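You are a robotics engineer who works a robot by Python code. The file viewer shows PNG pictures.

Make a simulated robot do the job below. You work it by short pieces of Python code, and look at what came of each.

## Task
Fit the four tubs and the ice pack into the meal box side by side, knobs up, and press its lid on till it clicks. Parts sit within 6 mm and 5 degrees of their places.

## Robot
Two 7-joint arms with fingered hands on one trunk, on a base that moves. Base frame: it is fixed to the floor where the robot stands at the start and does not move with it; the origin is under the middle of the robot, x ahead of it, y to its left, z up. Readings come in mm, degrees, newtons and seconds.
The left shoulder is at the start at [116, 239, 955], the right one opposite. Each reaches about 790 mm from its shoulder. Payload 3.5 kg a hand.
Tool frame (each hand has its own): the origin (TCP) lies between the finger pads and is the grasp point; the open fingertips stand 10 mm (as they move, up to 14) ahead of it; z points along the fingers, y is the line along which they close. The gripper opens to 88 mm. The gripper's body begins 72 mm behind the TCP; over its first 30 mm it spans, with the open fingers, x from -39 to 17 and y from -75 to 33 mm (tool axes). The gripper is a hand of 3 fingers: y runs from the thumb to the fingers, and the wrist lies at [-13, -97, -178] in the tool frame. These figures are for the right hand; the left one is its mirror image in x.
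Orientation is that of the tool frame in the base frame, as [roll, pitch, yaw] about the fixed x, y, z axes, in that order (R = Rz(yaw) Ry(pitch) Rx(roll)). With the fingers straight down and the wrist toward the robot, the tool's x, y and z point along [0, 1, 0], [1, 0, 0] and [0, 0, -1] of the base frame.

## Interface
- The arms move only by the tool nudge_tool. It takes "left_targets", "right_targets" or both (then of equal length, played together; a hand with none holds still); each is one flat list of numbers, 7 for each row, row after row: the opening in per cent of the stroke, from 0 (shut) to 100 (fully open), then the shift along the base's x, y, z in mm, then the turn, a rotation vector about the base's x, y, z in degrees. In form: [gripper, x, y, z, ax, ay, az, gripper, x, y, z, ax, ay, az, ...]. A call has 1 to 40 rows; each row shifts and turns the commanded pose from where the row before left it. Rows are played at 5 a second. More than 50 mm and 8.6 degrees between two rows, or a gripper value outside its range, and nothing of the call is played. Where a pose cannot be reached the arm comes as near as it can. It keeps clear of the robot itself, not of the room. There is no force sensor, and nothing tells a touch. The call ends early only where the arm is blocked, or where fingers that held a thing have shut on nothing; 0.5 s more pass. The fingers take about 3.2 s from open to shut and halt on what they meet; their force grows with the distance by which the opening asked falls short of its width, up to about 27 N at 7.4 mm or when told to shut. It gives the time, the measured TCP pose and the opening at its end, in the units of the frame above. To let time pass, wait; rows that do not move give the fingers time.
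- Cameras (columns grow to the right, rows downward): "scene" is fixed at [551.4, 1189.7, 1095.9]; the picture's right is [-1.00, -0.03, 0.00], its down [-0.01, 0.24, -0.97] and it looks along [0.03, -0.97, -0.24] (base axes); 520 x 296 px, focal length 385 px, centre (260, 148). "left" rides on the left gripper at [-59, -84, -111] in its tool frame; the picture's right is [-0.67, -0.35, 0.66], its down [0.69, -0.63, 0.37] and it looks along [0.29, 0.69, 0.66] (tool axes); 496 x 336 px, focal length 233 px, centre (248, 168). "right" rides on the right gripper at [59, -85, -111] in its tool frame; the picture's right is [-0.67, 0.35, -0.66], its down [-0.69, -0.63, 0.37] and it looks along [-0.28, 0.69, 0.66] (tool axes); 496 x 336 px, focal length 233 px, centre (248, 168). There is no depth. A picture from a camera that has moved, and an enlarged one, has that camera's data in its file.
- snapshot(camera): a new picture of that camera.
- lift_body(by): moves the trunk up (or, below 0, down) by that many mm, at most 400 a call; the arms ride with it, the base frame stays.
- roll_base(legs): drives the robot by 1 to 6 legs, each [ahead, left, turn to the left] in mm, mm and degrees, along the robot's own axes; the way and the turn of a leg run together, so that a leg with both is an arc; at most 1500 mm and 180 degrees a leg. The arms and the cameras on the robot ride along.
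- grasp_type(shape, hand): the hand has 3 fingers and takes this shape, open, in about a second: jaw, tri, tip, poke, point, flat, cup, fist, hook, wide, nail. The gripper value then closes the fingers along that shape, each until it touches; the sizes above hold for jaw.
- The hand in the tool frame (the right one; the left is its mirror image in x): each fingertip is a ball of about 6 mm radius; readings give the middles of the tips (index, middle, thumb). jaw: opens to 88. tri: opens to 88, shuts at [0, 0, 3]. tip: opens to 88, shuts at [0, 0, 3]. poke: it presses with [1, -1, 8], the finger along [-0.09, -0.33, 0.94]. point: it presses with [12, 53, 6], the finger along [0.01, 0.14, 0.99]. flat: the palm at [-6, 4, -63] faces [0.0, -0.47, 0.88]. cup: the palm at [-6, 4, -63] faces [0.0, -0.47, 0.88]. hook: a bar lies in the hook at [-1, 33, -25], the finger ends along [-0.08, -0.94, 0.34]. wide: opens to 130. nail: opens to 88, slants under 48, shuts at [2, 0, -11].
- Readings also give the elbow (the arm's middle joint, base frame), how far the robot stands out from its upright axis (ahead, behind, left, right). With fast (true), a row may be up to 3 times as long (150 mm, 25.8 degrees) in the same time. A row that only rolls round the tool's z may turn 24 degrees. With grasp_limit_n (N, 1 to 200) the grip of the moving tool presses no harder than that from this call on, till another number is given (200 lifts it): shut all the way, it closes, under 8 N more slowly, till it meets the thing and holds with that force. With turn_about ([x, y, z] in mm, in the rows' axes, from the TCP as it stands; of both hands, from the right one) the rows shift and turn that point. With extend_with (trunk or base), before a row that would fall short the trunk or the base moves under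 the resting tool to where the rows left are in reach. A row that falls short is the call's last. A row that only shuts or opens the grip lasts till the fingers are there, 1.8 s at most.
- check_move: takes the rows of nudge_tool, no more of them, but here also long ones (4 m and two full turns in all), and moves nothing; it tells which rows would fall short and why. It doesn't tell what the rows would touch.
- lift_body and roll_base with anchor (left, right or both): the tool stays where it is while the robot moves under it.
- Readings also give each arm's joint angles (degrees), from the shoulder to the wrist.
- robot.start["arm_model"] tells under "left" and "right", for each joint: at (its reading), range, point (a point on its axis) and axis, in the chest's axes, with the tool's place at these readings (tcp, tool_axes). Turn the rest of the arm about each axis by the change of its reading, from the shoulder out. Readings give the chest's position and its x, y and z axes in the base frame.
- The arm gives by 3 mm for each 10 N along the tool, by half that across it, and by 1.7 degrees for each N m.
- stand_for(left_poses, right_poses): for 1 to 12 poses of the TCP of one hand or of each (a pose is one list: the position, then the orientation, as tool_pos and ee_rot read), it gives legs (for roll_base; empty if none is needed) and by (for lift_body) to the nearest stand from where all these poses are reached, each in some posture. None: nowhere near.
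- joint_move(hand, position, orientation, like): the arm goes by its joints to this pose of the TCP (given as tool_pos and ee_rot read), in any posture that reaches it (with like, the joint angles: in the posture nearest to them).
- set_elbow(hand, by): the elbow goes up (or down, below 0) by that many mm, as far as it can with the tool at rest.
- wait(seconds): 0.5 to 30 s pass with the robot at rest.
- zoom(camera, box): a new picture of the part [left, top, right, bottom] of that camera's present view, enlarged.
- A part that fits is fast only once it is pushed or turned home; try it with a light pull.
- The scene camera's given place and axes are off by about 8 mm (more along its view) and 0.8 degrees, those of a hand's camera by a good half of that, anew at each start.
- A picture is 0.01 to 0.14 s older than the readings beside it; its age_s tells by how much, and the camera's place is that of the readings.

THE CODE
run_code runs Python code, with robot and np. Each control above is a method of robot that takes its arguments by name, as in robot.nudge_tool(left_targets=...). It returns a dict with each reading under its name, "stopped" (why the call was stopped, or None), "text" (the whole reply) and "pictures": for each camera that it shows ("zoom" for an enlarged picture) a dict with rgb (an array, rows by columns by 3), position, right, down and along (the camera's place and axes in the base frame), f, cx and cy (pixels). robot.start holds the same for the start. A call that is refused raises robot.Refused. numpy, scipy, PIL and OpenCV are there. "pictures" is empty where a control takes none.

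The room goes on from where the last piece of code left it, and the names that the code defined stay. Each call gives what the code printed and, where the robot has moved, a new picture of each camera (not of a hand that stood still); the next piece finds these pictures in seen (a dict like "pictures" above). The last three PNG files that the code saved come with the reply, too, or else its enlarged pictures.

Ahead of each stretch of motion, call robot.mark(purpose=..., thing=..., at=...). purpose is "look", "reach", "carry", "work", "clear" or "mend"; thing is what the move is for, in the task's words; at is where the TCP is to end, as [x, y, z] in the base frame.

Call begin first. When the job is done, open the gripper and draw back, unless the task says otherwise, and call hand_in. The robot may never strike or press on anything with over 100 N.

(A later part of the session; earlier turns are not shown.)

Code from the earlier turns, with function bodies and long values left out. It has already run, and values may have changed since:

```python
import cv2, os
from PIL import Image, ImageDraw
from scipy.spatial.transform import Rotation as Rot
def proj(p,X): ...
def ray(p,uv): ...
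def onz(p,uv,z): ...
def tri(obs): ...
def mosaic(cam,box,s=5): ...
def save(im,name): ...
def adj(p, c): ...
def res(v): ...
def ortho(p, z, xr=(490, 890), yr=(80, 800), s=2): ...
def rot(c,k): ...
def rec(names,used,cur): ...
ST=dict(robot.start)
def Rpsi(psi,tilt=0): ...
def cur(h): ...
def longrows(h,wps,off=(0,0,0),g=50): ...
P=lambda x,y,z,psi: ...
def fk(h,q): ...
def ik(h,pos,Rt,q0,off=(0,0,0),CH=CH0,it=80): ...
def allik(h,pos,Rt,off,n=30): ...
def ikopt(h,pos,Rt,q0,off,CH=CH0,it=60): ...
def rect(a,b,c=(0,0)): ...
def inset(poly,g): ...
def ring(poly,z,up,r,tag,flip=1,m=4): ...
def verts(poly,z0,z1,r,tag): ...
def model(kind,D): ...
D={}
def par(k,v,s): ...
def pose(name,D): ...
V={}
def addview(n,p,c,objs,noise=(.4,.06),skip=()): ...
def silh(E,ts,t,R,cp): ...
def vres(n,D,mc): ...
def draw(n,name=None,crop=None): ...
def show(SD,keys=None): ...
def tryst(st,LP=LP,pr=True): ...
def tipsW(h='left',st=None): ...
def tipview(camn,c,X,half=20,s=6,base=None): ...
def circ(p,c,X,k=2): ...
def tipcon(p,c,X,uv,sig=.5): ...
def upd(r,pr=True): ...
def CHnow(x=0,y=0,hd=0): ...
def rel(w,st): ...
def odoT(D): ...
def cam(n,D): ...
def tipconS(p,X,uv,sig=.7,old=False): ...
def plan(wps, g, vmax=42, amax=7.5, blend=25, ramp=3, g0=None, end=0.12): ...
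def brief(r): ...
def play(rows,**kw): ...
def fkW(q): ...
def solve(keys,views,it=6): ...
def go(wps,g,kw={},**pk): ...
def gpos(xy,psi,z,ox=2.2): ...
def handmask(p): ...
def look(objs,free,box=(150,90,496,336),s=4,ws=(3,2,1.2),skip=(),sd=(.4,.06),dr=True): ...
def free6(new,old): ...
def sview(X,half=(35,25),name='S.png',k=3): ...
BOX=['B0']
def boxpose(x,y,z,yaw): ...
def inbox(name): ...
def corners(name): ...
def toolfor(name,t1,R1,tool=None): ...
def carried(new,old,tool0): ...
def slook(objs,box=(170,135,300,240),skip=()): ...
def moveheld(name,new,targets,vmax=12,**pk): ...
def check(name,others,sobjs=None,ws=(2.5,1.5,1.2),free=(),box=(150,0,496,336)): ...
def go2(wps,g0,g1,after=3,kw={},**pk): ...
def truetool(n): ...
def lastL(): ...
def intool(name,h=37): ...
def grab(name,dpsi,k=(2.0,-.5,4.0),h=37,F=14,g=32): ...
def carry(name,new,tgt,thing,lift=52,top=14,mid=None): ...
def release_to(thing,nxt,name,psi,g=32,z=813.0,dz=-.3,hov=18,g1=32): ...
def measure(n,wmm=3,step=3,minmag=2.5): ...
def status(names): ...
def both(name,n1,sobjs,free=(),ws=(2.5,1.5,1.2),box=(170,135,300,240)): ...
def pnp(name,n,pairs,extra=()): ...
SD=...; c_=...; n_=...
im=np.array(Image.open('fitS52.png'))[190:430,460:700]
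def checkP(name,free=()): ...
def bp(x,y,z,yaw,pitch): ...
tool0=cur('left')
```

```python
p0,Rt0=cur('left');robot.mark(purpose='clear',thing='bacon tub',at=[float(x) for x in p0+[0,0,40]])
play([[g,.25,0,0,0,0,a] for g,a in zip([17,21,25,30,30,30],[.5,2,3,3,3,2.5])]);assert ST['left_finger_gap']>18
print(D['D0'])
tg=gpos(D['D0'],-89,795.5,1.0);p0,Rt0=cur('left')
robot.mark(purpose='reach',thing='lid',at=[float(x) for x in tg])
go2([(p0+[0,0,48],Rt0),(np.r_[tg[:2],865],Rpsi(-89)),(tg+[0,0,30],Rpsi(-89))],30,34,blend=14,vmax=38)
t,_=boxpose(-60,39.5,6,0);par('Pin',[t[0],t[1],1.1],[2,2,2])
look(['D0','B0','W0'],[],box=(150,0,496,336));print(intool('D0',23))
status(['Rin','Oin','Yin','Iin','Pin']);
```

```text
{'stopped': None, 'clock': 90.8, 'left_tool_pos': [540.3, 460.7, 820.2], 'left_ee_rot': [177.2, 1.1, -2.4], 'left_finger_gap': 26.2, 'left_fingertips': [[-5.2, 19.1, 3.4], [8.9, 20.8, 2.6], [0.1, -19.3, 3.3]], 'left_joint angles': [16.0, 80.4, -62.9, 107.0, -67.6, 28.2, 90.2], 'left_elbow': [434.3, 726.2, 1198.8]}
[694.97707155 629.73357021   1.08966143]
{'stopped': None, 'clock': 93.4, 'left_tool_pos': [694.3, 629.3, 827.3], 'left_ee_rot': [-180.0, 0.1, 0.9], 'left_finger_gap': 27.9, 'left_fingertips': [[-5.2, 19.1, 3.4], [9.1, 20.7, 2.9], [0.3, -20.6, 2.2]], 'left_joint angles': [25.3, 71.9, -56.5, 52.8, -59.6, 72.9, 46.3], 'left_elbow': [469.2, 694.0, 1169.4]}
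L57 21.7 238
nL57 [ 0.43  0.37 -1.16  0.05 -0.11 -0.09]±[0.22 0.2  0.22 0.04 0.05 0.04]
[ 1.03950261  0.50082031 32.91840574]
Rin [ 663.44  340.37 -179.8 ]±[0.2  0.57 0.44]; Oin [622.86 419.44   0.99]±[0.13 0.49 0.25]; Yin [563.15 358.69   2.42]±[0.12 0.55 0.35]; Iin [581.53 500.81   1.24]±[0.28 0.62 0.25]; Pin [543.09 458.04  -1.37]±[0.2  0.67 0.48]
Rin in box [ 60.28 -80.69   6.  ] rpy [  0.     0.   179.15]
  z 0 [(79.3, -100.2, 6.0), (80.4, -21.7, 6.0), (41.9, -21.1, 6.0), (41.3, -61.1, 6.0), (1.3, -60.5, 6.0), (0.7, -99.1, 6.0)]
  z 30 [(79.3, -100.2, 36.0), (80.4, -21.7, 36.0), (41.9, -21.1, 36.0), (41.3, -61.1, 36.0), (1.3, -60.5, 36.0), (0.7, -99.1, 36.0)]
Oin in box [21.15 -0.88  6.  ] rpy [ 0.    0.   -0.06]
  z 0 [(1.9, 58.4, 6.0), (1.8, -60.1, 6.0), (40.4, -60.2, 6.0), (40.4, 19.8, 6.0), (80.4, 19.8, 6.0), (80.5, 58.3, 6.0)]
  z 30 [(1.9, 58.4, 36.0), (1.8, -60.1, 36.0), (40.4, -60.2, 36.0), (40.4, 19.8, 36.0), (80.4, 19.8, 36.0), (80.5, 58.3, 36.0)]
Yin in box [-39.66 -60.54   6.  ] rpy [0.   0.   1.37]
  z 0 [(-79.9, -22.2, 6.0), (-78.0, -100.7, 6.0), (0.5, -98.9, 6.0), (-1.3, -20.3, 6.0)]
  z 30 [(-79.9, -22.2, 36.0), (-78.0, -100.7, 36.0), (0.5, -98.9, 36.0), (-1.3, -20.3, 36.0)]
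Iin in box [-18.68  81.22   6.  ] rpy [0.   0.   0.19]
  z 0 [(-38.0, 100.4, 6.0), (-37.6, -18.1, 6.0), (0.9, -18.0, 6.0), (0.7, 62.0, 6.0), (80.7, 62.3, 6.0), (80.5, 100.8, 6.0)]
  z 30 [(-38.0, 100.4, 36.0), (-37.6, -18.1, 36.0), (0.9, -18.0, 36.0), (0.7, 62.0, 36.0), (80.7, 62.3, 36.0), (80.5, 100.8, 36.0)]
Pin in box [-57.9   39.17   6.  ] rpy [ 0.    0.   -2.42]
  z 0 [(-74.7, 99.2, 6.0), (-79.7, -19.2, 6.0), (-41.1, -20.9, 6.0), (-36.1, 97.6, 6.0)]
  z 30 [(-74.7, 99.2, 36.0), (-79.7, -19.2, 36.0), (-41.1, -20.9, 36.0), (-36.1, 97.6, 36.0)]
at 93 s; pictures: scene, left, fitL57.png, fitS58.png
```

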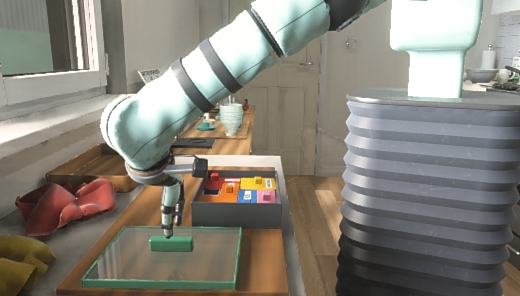

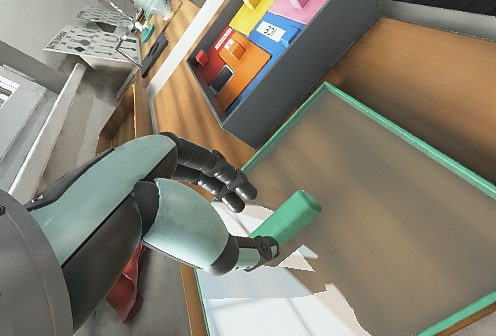

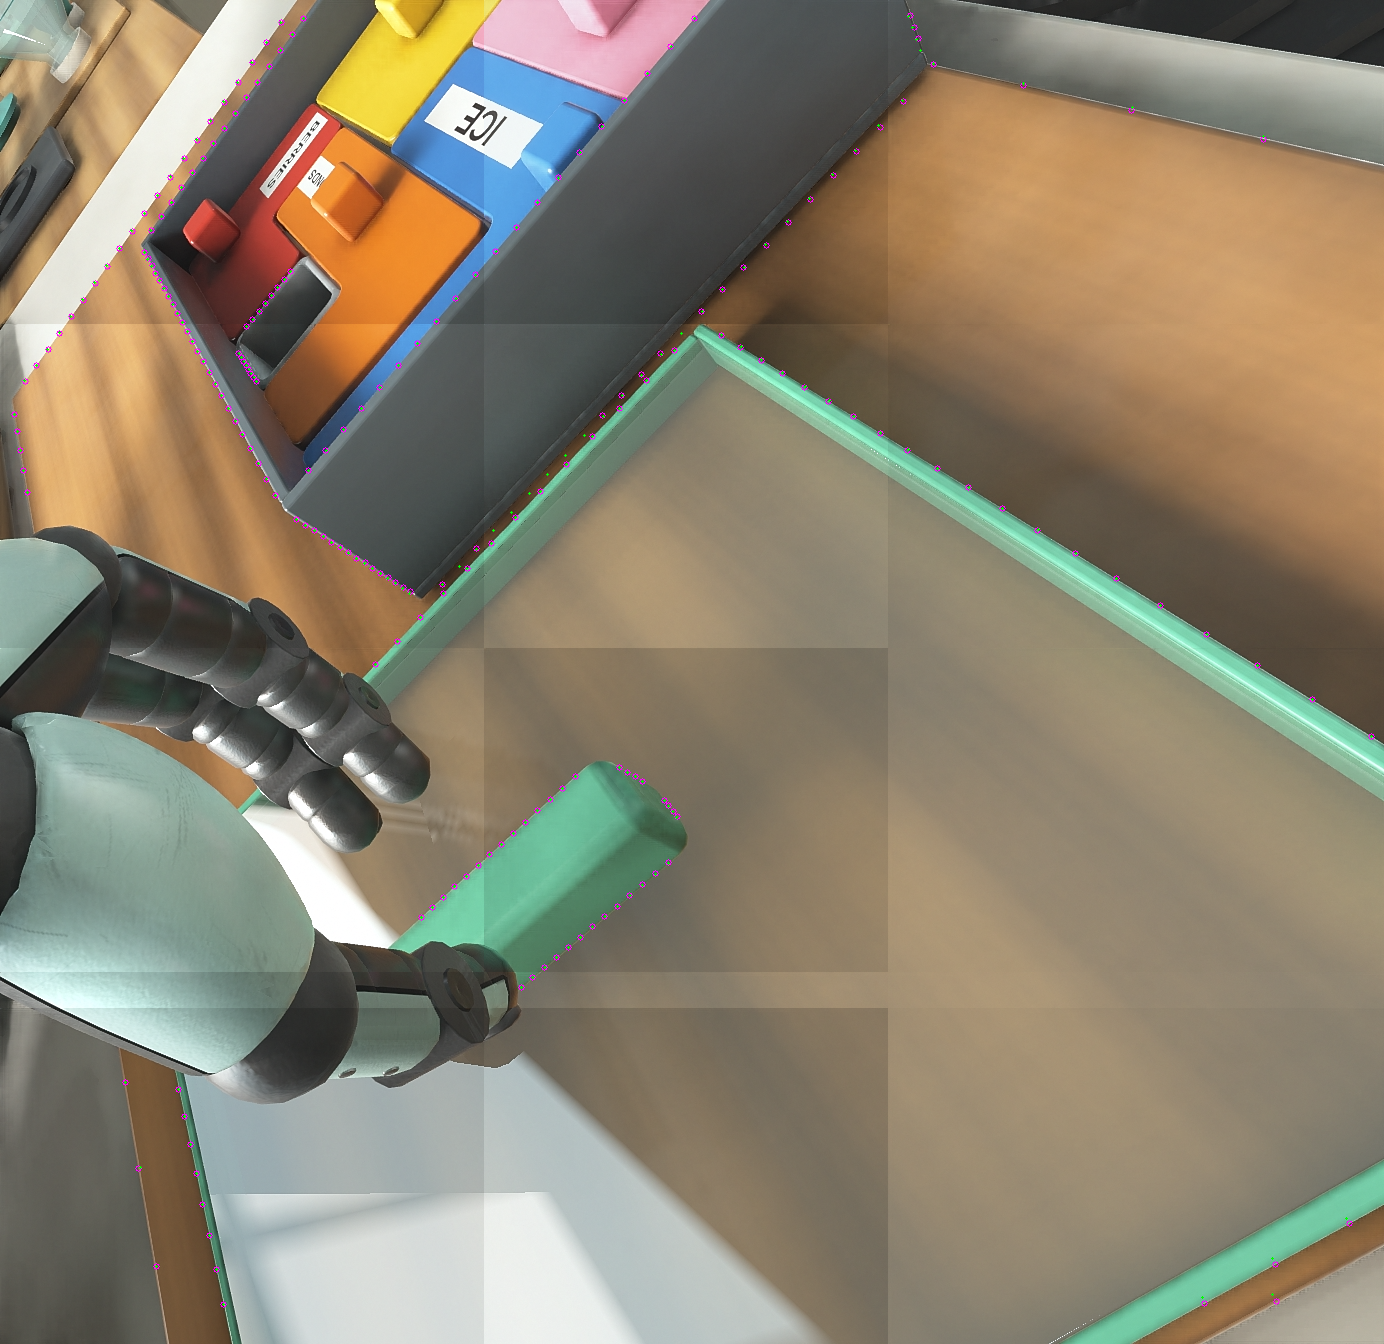

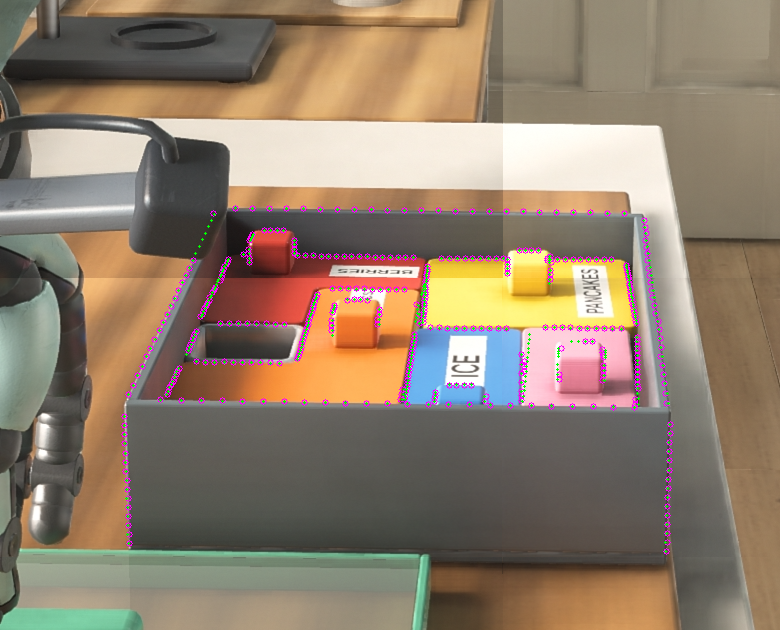

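```python
par('B1',D['B0'],[3,3,2]);par('D1',D['D0'],[3,3,2]);BOX[0]='B1'
INS=['Rin','Oin','Yin','Iin','Pin']
V['L57']['objs']=['B1','D1','W0']+INS
nS=slook(['B1','D1','W0']+INS,box=(50,140,310,296),skip=[('B1','bot')])
V[nS]['mask']=[np.array([(280,0),(960,0),(960,240),(830,250),(820,520),(760,620),(640,620),(640,290),(280,150)],np.float32)]
for w in(2,1.5,1.2,1):
    for n in('L57',nS):measure(n,w)
    SD,c_,n_=solve(['B1','D1','nL57']+INS,['L57',nS],it=8)
print(c_,n_,D['B0'],D['D0']);show(SD)
for o in INS:inbox(o)
draw(nS)
# skirt: top view at the lid's top
q=cam('L57',D);zz=mosaic('left',[290,60,400,140],6);qq=adj(zz,D['calL']+D['nL57'])
save(zz['rgb'],'corner.png')
print({k:D[k].round(2) for k in('la','lb','lh','ha','hw','hh','bx','by','t','hb')})
save(ortho(qq,D['zb'][0]+12,xr=(580,620),yr=(532,572),s=20),'cornerO.png')
```

```text
58.28034141882194 1114 [601.69731659 419.94159842   1.04806792] [694.97707155 629.73357021   1.08966143]
B1 [601.72 419.98   1.11]±[0.12 0.21 0.09]; D1 [695.08 629.87   1.12]±[0.09 0.15 0.09]; nL57 [ 0.46  0.48 -1.17  0.05 -0.12 -0.09]±[0.22 0.21 0.22 0.04 0.04 0.04]; Rin [ 663.57  340.5  -179.69]±[0.16 0.42 0.34]; Oin [622.86 419.39   0.94]±[0.09 0.32 0.15]; Yin [563.05 358.82   2.61]±[0.11 0.44 0.3 ]; Iin [581.42 500.61   1.32]±[0.18 0.3  0.19]; Pin [543.56 458.12   1.45]±[0.17 0.52 0.47]
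Rin in box [ 60.29 -80.67   6.  ] rpy [  0.    0.  179.2]
Oin in box [21.13 -1.    6.  ] rpy [ 0.    0.   -0.17]
Yin in box [-39.85 -60.39   6.  ] rpy [0.  0.  1.5]
Iin in box [-18.73  81.01   6.  ] rpy [0.   0.   0.21]
Pin in box [-57.41  39.26   6.  ] rpy [0.   0.   0.34]
{'la': array([217.66]), 'lb': array([176.92]), 'lh': array([12.03]), 'ha': array([69.44]), 'hw': array([15.54]), 'hh': array([33.56]), 'bx': array([161.72]), 'by': array([201.84]), 't': array([3.72]), 'hb': array([53.79])}
at 93 s; pictures: fitS59.png, corner.png, cornerO.png
```

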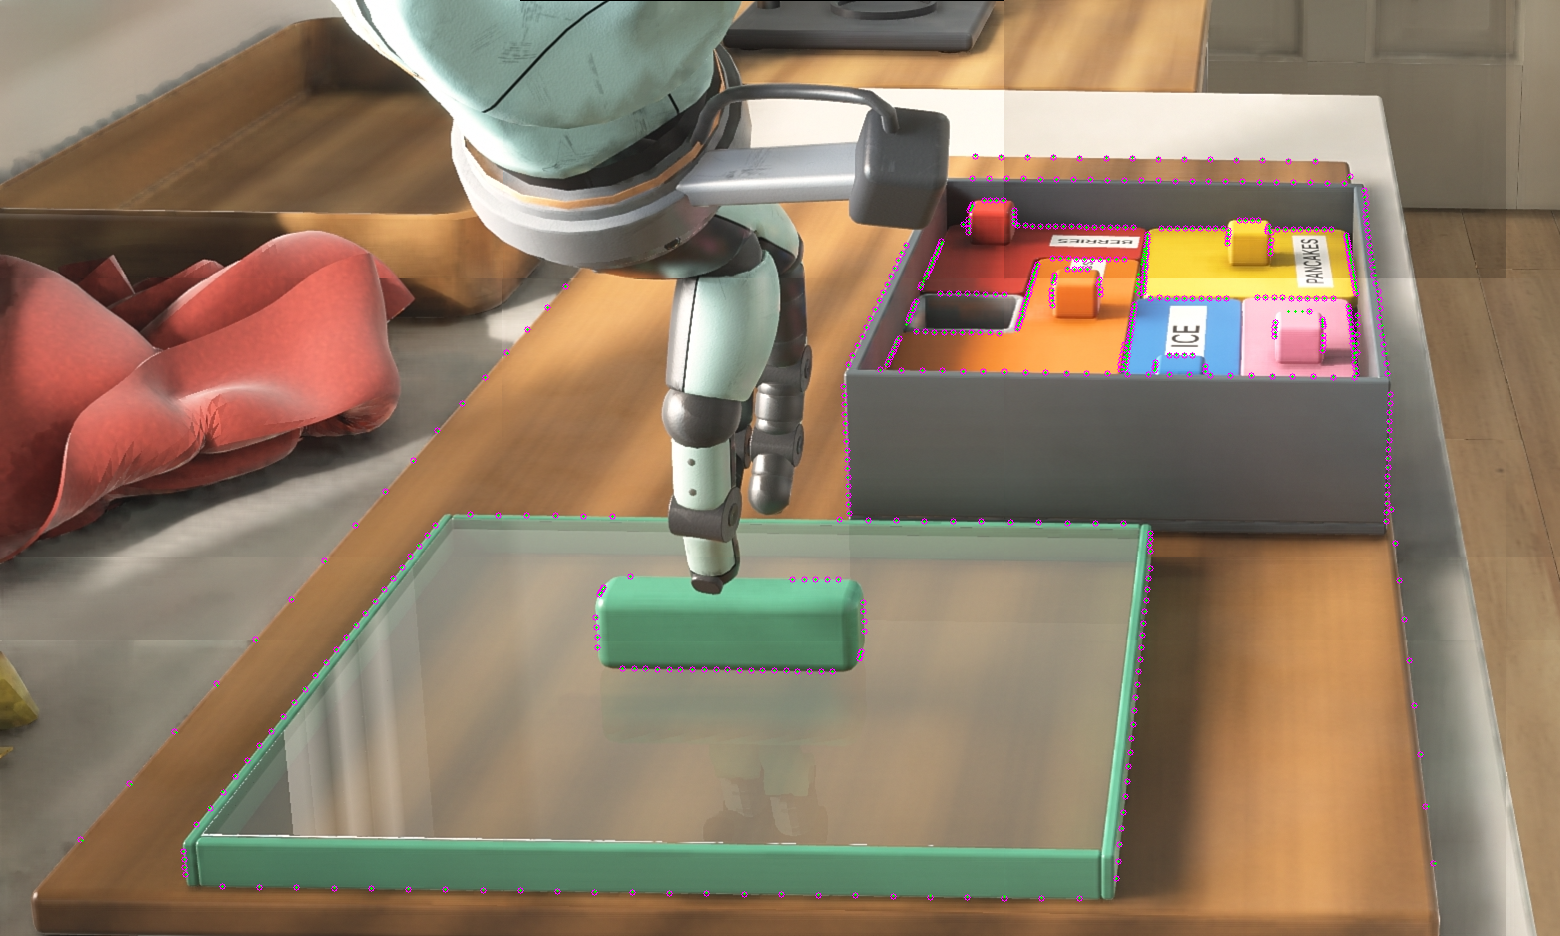

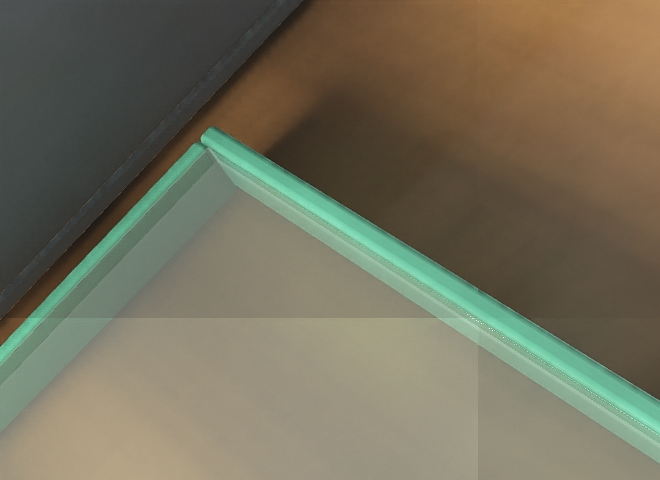

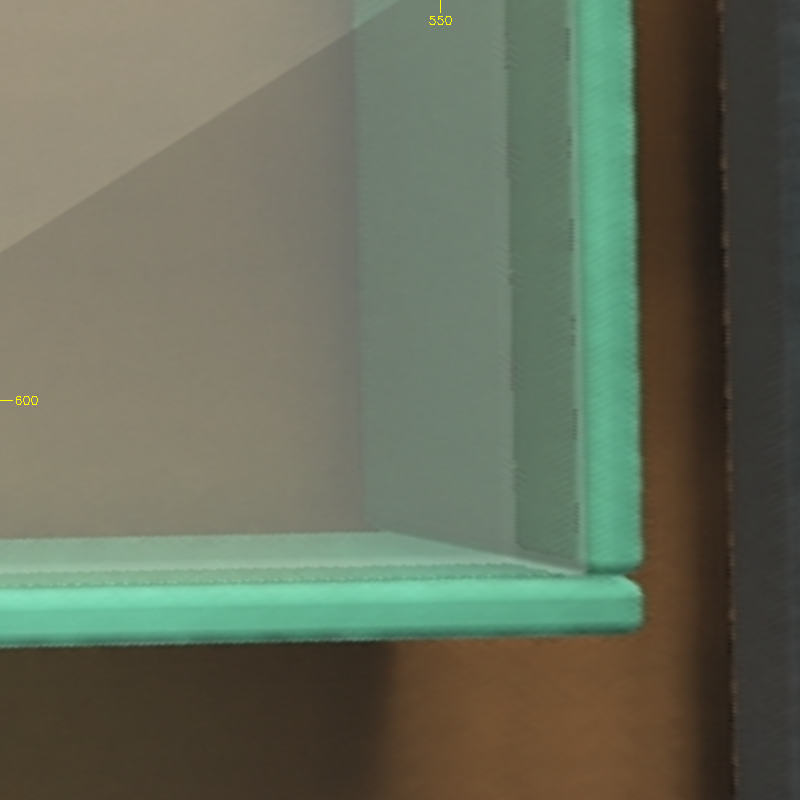

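```python
free6('P6h','Pin')
for n in('L57',nS):V[n]['objs']=[o if o!='Pin' else 'P6h' for o in V[n]['objs']]
for w in(2,1.5,1):
    for n in('L57',nS):measure(n,w,minmag=1.5)
    SD,c_,n_=solve(['P6h'],['L57',nS],it=8)
show(SD);tl,Rl=inbox('P6h');assert abs(tl[2]-6)<1 and Rl[2,2]>np.cos(np.radians(2.5))
t=robot.check_move(left_targets=longrows('left',[((694,630,796),Rpsi(-89)),((694,630,868),Rpsi(-89)),((602,425,872),Rpsi(1)),((602,419,835),Rpsi(1))]))['text'];print(t);assert t.startswith('every')
robot.mark(purpose='reach',thing='lid',at=[694,630,796])
grab('D1',-90,k=(1.0,-.7,.7),h=23,F=22,g=32)
free6('D1h','D1');look(['D1h','B1','W0']+INS,['D1h'],box=(150,0,496,336));print(intool('D1h',23));sview(cur('left')[0],half=(35,25),k=2);
```

```text
P6h [543.74 458.15   1.38 777.89  -0.05  -0.27]±[0.65 1.42 0.51 0.73 0.55 1.03]
P6h in box [-57.23  39.29   5.97] rpy [-0.05 -0.27  0.27]
every row is in reach
left fingertips at the last pose, as now bent (base frame): [[621.0, 414.0, 831.0], [622.0, 428.0, 831.0], [580.0, 419.0, 831.0]]
knob in tool [ 1.1  0.4 32.9] move [  0.   -1.2 -32.2]
{'stopped': None, 'clock': 96.9, 'left_tool_pos': [694.5, 626.7, 793.9], 'left_ee_rot': [-180.0, 0.1, 0.9], 'left_finger_gap': 10.2, 'left_fingertips': [[-4.3, 10.3, 2.5], [10.3, 9.7, 3.0], [-0.1, -12.5, 2.2]], 'left_joint angles': [26.6, 65.5, -57.5, 43.5, -60.4, 74.6, 41.6], 'left_elbow': [477.1, 671.8, 1142.9]}
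L60 20.9 354
D1h [695.02 628.17   1.65 771.87   0.12  -0.05]±[0.25 0.5  0.19 0.35 0.21 0.18]; nL60 [-0.03 -0.14 -0.86  0.07 -0.05 -0.02]±[0.26 0.27 0.4  0.05 0.05 0.06]
[ 0.88342145 -1.11477914 -0.21941108]
at 97 s; pictures: scene, left, fitL60.png, S.png
```

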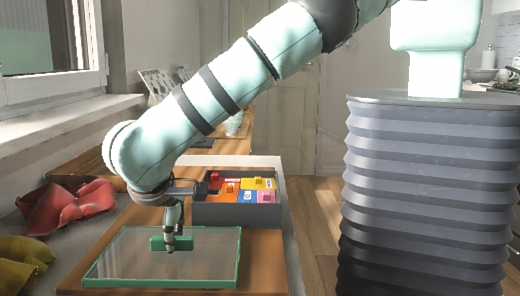

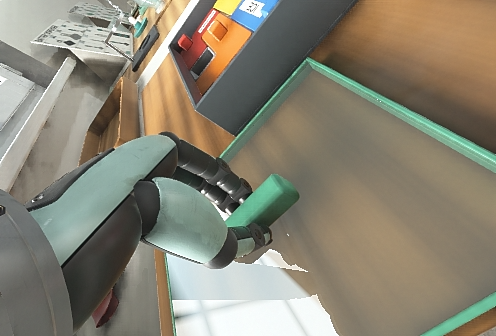

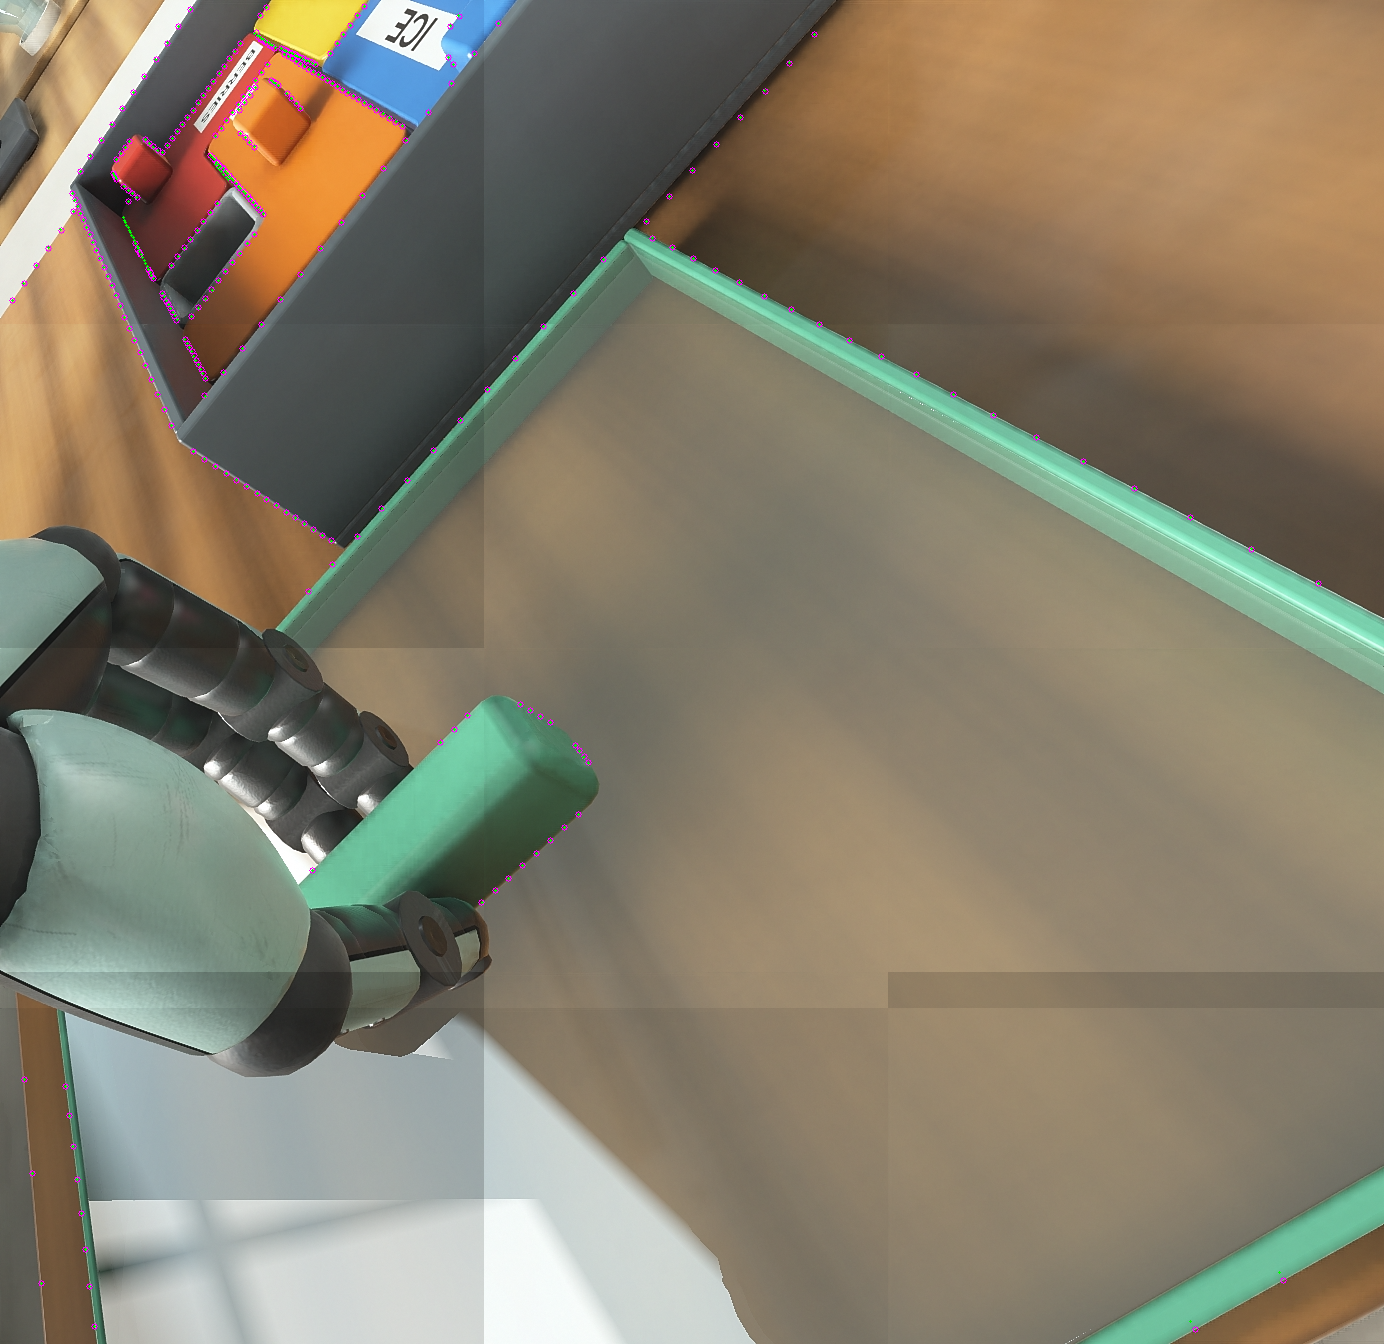

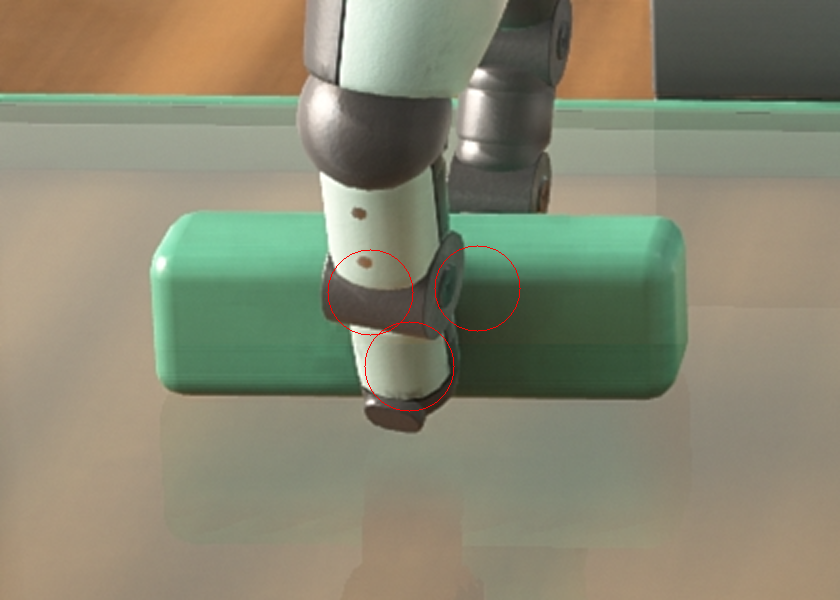

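```python
tool0=cur('left');pT,RT=toolfor('D1h',*boxpose(0,0,46,90))
robot.mark(purpose='carry',thing='lid',at=[float(x) for x in pT])
go([(tool0[0]+[0,0,74],tool0[1])],0,vmax=20)
carried('D2h','D1h',tool0)
look(['D2h','B1','W0']+INS,['D2h'],box=(150,0,496,336),ws=(8,5,3,2,1.2));print(intool('D2h',23))
```

```text
{'stopped': None, 'clock': 98.7, 'left_tool_pos': [693.7, 628.8, 869.7], 'left_ee_rot': [-180.0, 0.0, 0.9], 'left_finger_gap': 10.2, 'left_fingertips': [[-4.3, 10.3, 2.5], [10.3, 9.7, 3.0], [-0.1, -12.5, 2.2]], 'left_joint angles': [24.7, 79.3, -55.3, 62.5, -58.6, 71.6, 51.5], 'left_elbow': [459.3, 711.0, 1203.6]}
pred [694.26 630.27   1.65 847.68   0.12  -0.15]
L61 34.0 494
D2h [695.04 629.43   1.98 846.56   1.02  -0.34]±[0.24 0.37 0.2  0.36 0.21 0.17]; nL61 [ 0.94 -0.05  0.3   0.   -0.01 -0.01]±[0.29 0.29 0.25 0.04 0.04 0.05]
[ 1.77186497 -0.1410615  -0.62692337]
at 99 s; pictures: scene, left, fitL61.png
```

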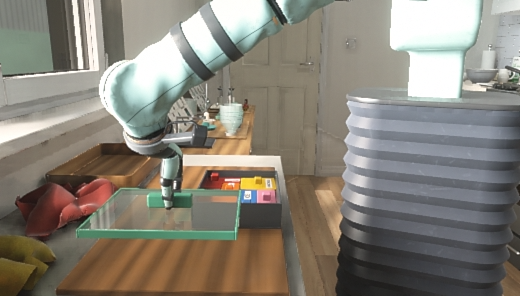

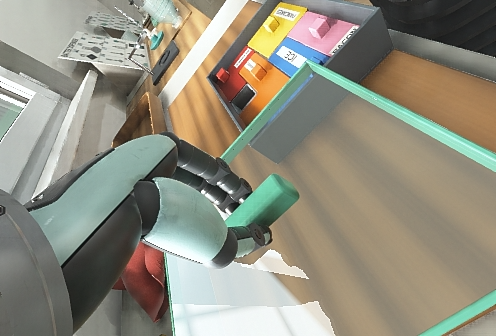

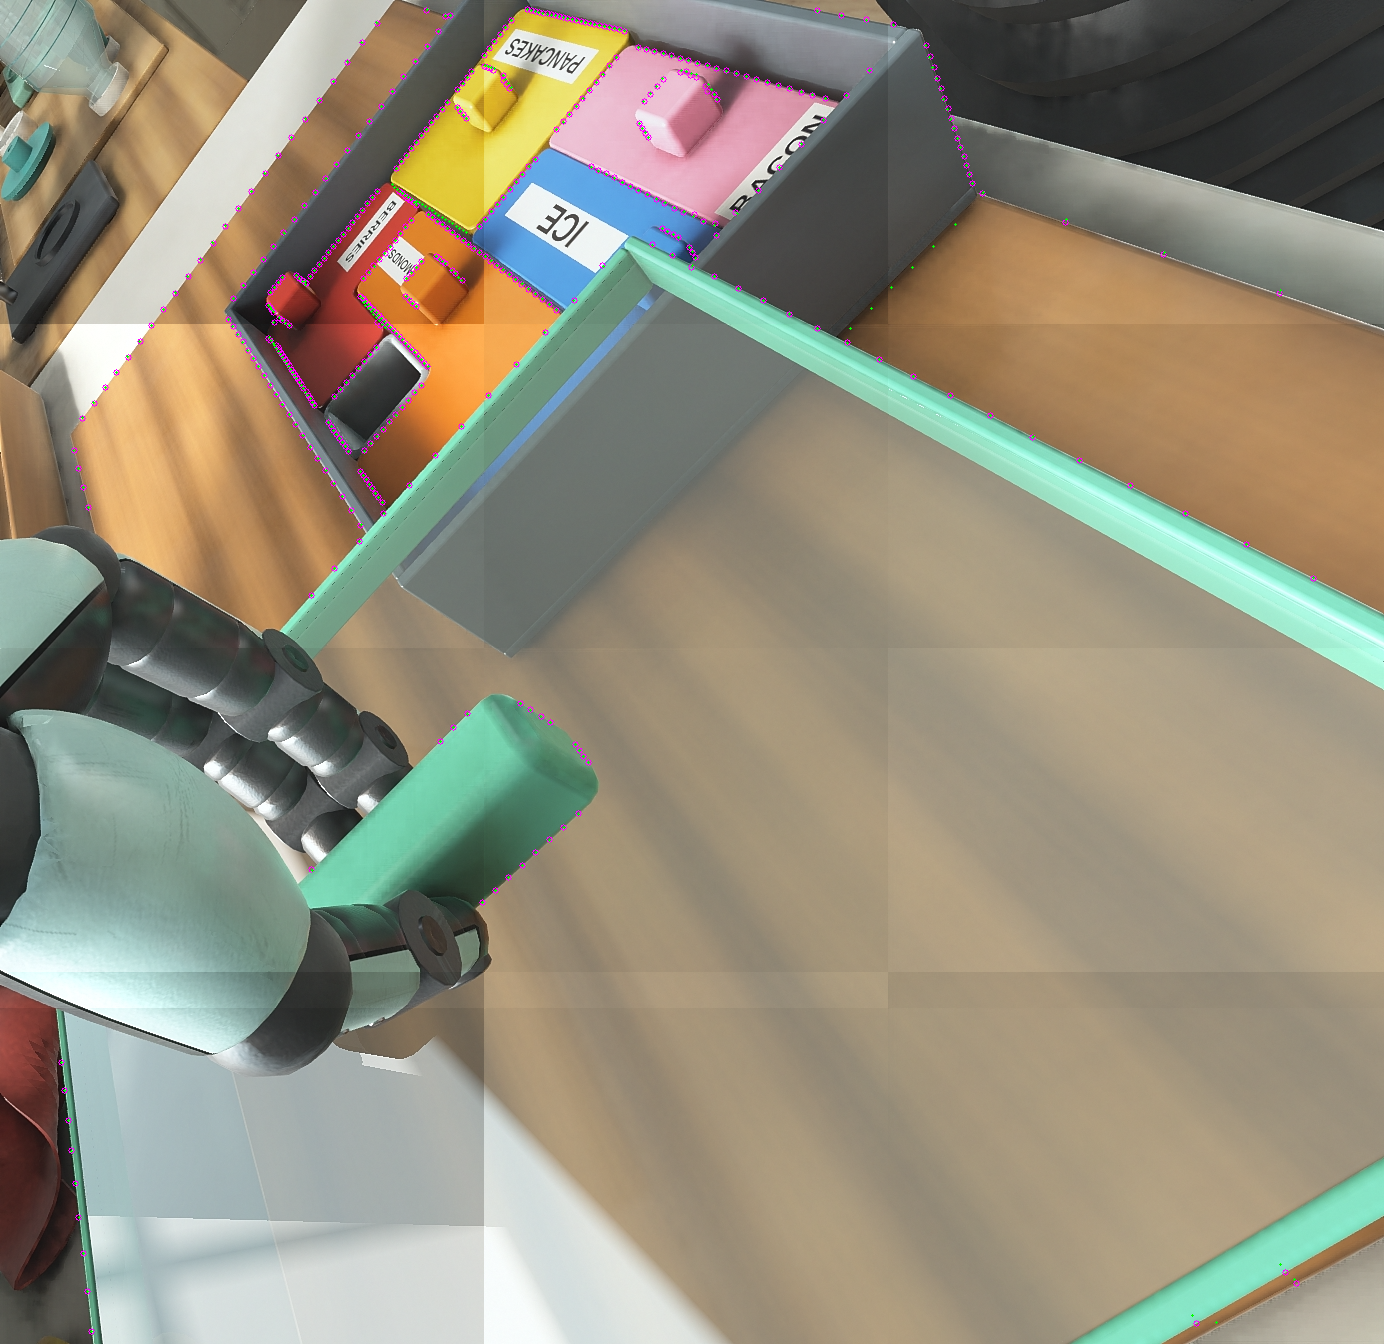

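```python
_model=model
def model(kind,D):
    E,tags,B=_model(kind,D)
    if kind=='D':
        a,b,h=D['la'][0]/2,D['lb'][0]/2,D['lh'][0]
        B=[B[0],(-a,-a+3,-b,b,0,h),(a-3,a,-b,b,0,h),(-a,a,-b,-b+3,0,h),(-a,a,b-3,b,0,h)]
        e2=ring(rect(a-3,b-3),0,-1,.8,'lidi',flip=-1);E=np.vstack([E,[e for e,_ in e2]]);tags=tags+[t for _,t in e2]
    return E,tags,B
tool0=cur('left');pT,RT=toolfor('D2h',*boxpose(0,0,61.5,90));print(pT,RT.as_euler('xyz',degrees=True))
go([(pT+[2,4,19],RT),(pT,RT)],0,vmax=26,amax=6,blend=10)
carried('D3h','D2h',tool0)
def checkD(name,ws=(3,2,1.5,1.2,1),free=()):
    n1=look([name,BOX[0],'W0']+INS,[],box=(130,0,496,336),ws=(2,),dr=False);n2=slook([name,BOX[0]]+INS,skip=[(BOX[0],'bot')])
    for w in ws:
        for n in(n1,n2):measure(n,w)
        SD,c_,n_=solve([name,'n'+n1]+list(free),[n1,n2],it=8)
    print(c_,n_);show(SD);tl,Rl=inbox(name)
    print('inner corners',[tuple(map(float,(Rl@[a,b,0]+tl).round(1))) for a,b in rect(105.75,85.75)],'box 84.75 x 104.75')
    print('handle in tool',intool(name,23).round(1));draw(n1);draw(n2)
    im=np.array(Image.open(f'fit{n2}.png'));save(cv2.resize(im[120:600,80:720],None,fx=2,fy=2,interpolation=cv2.INTER_CUBIC),f'fit{n2}.png');return n1,n2
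checkD('D3h',ws=(5,4,3,2,1.5,1.2,1));
```

```text
[601.92481765 418.76969336 856.578244  ] [178.9895122    0.35956863  90.03208607]
{'stopped': None, 'clock': 102.9, 'left_tool_pos': [602.0, 418.2, 856.5], 'left_ee_rot': [179.2, 0.1, 90.0], 'left_finger_gap': 10.6, 'left_fingertips': [[-4.3, 10.3, 2.5], [9.5, 9.6, 3.2], [1.2, -12.7, 2.1]], 'left_joint angles': [63.5, 69.0, -114.5, 126.2, 29.5, -81.4, 152.8], 'left_elbow': [547.2, 629.5, 1235.6]}
pred [601.71 419.51  91.08 833.35   0.26   0.21]
L62 79.9 354
nL62 [-0.43  0.16  0.13 -0.03 -0.02  0.01]±[0.23 0.21 0.16 0.06 0.06 0.05]
58.65708416387875 830
D3h [600.19 419.58  89.37 833.91   0.75   0.1 ]±[0.1  0.13 0.08 0.11 0.06 0.1 ]; nL62 [-0.39  0.23  0.03 -0.02 -0.04  0.04]±[0.22 0.19 0.13 0.05 0.06 0.05]
D3h in box [-1.54 -0.37 61.99] rpy [ 0.1  -0.75 88.26]
inner corners [(-90.5, -103.5, 60.8), (81.0, -108.7, 60.5), (87.4, 102.7, 63.2), (-84.0, 107.9, 63.5)] box 84.75 x 104.75
handle in tool [ 0.5 -1.8 -0.2]
at 103 s; pictures: scene, left, fitL62.png, fitS63.png
```

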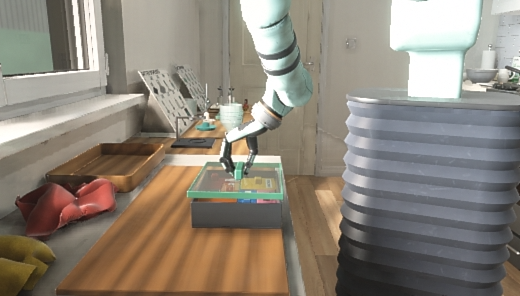

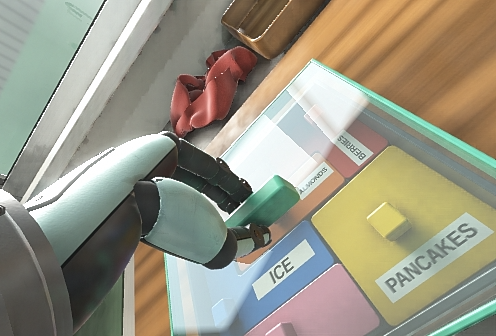

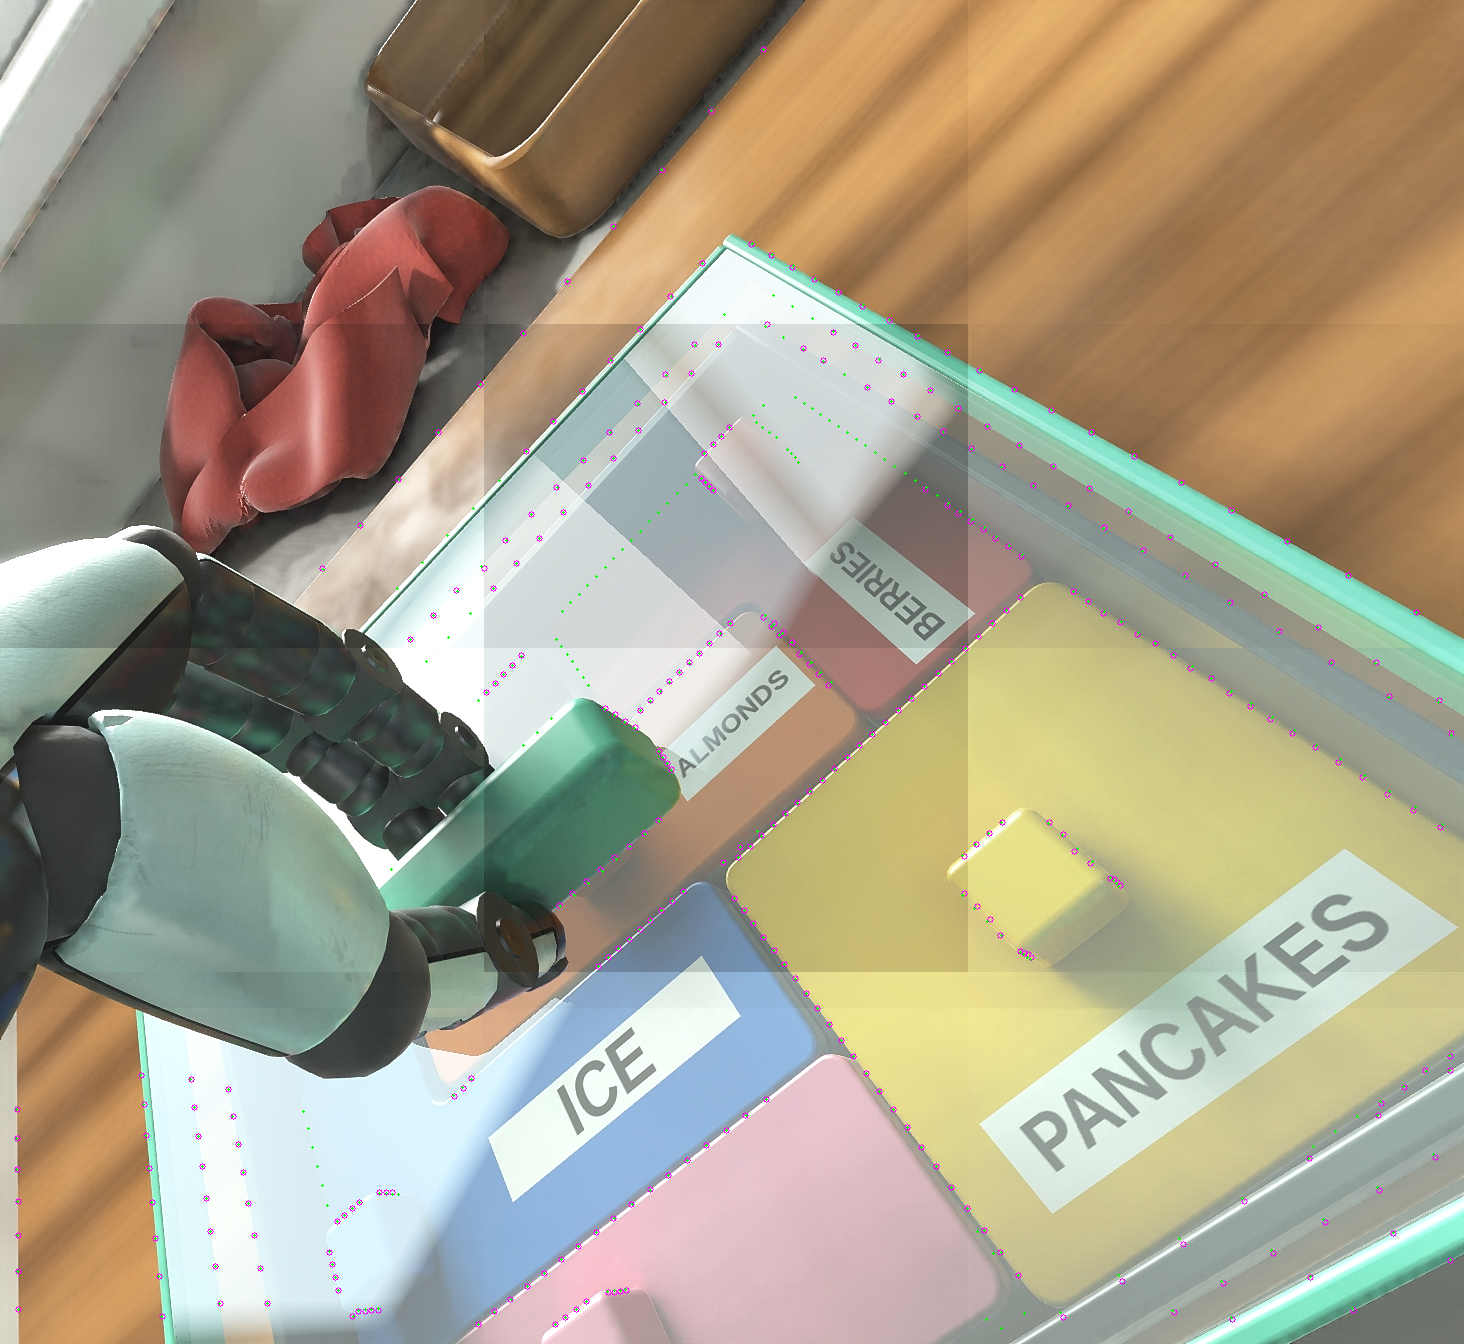

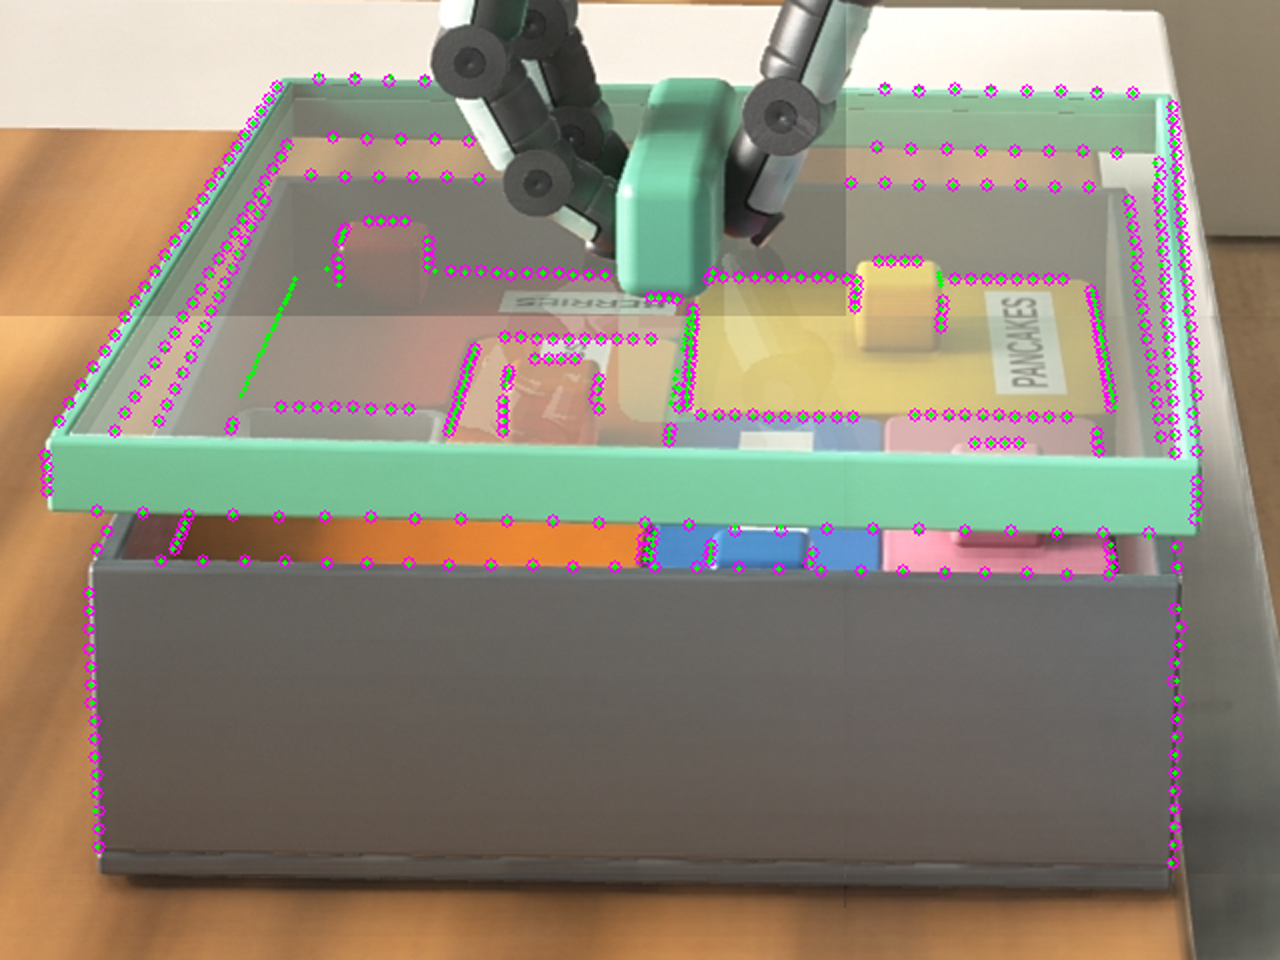

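```python
moveheld('D3h','D4h',[(0,0,56.3,90)],vmax=4,amax=1.2)
checkD('D4h');
```

```text
{'stopped': None, 'clock': 104.3, 'left_tool_pos': [602.2, 419.6, 850.6], 'left_ee_rot': [179.5, 0.8, 92.0], 'left_finger_gap': 10.6, 'left_fingertips': [[-4.3, 10.3, 2.5], [9.5, 9.6, 3.2], [1.2, -12.7, 2.1]], 'left_joint angles': [62.4, 68.6, -113.7, 125.1, 30.0, -81.3, 154.3], 'left_elbow': [546.2, 628.6, 1230.0]}
pred [600.23 420.64  91.36 828.     0.03   0.4 ]
L64 78.8 362
nL64 [ 0.16 -0.48 -0.4   0.03  0.02 -0.04]±[0.23 0.2  0.14 0.06 0.06 0.05]
56.83050667738191 765
D4h [601.17 420.73  91.4  828.77   0.05   0.39]±[0.1  0.13 0.08 0.11 0.06 0.11]; nL64 [ 0.12 -0.69 -0.67 -0.01 -0.    0.01]±[0.23 0.19 0.13 0.06 0.06 0.05]
D4h in box [-0.54  0.76 56.85] rpy [ 0.39 -0.06 90.29]
inner corners [(-85.8, -105.4, 57.3), (85.7, -104.6, 56.2), (84.7, 106.9, 56.4), (-86.8, 106.1, 57.5)] box 84.75 x 104.75
handle in tool [ 1.9 -0.7 -0.6]
at 104 s; pictures: scene, left, fitL64.png, fitS65.png
```

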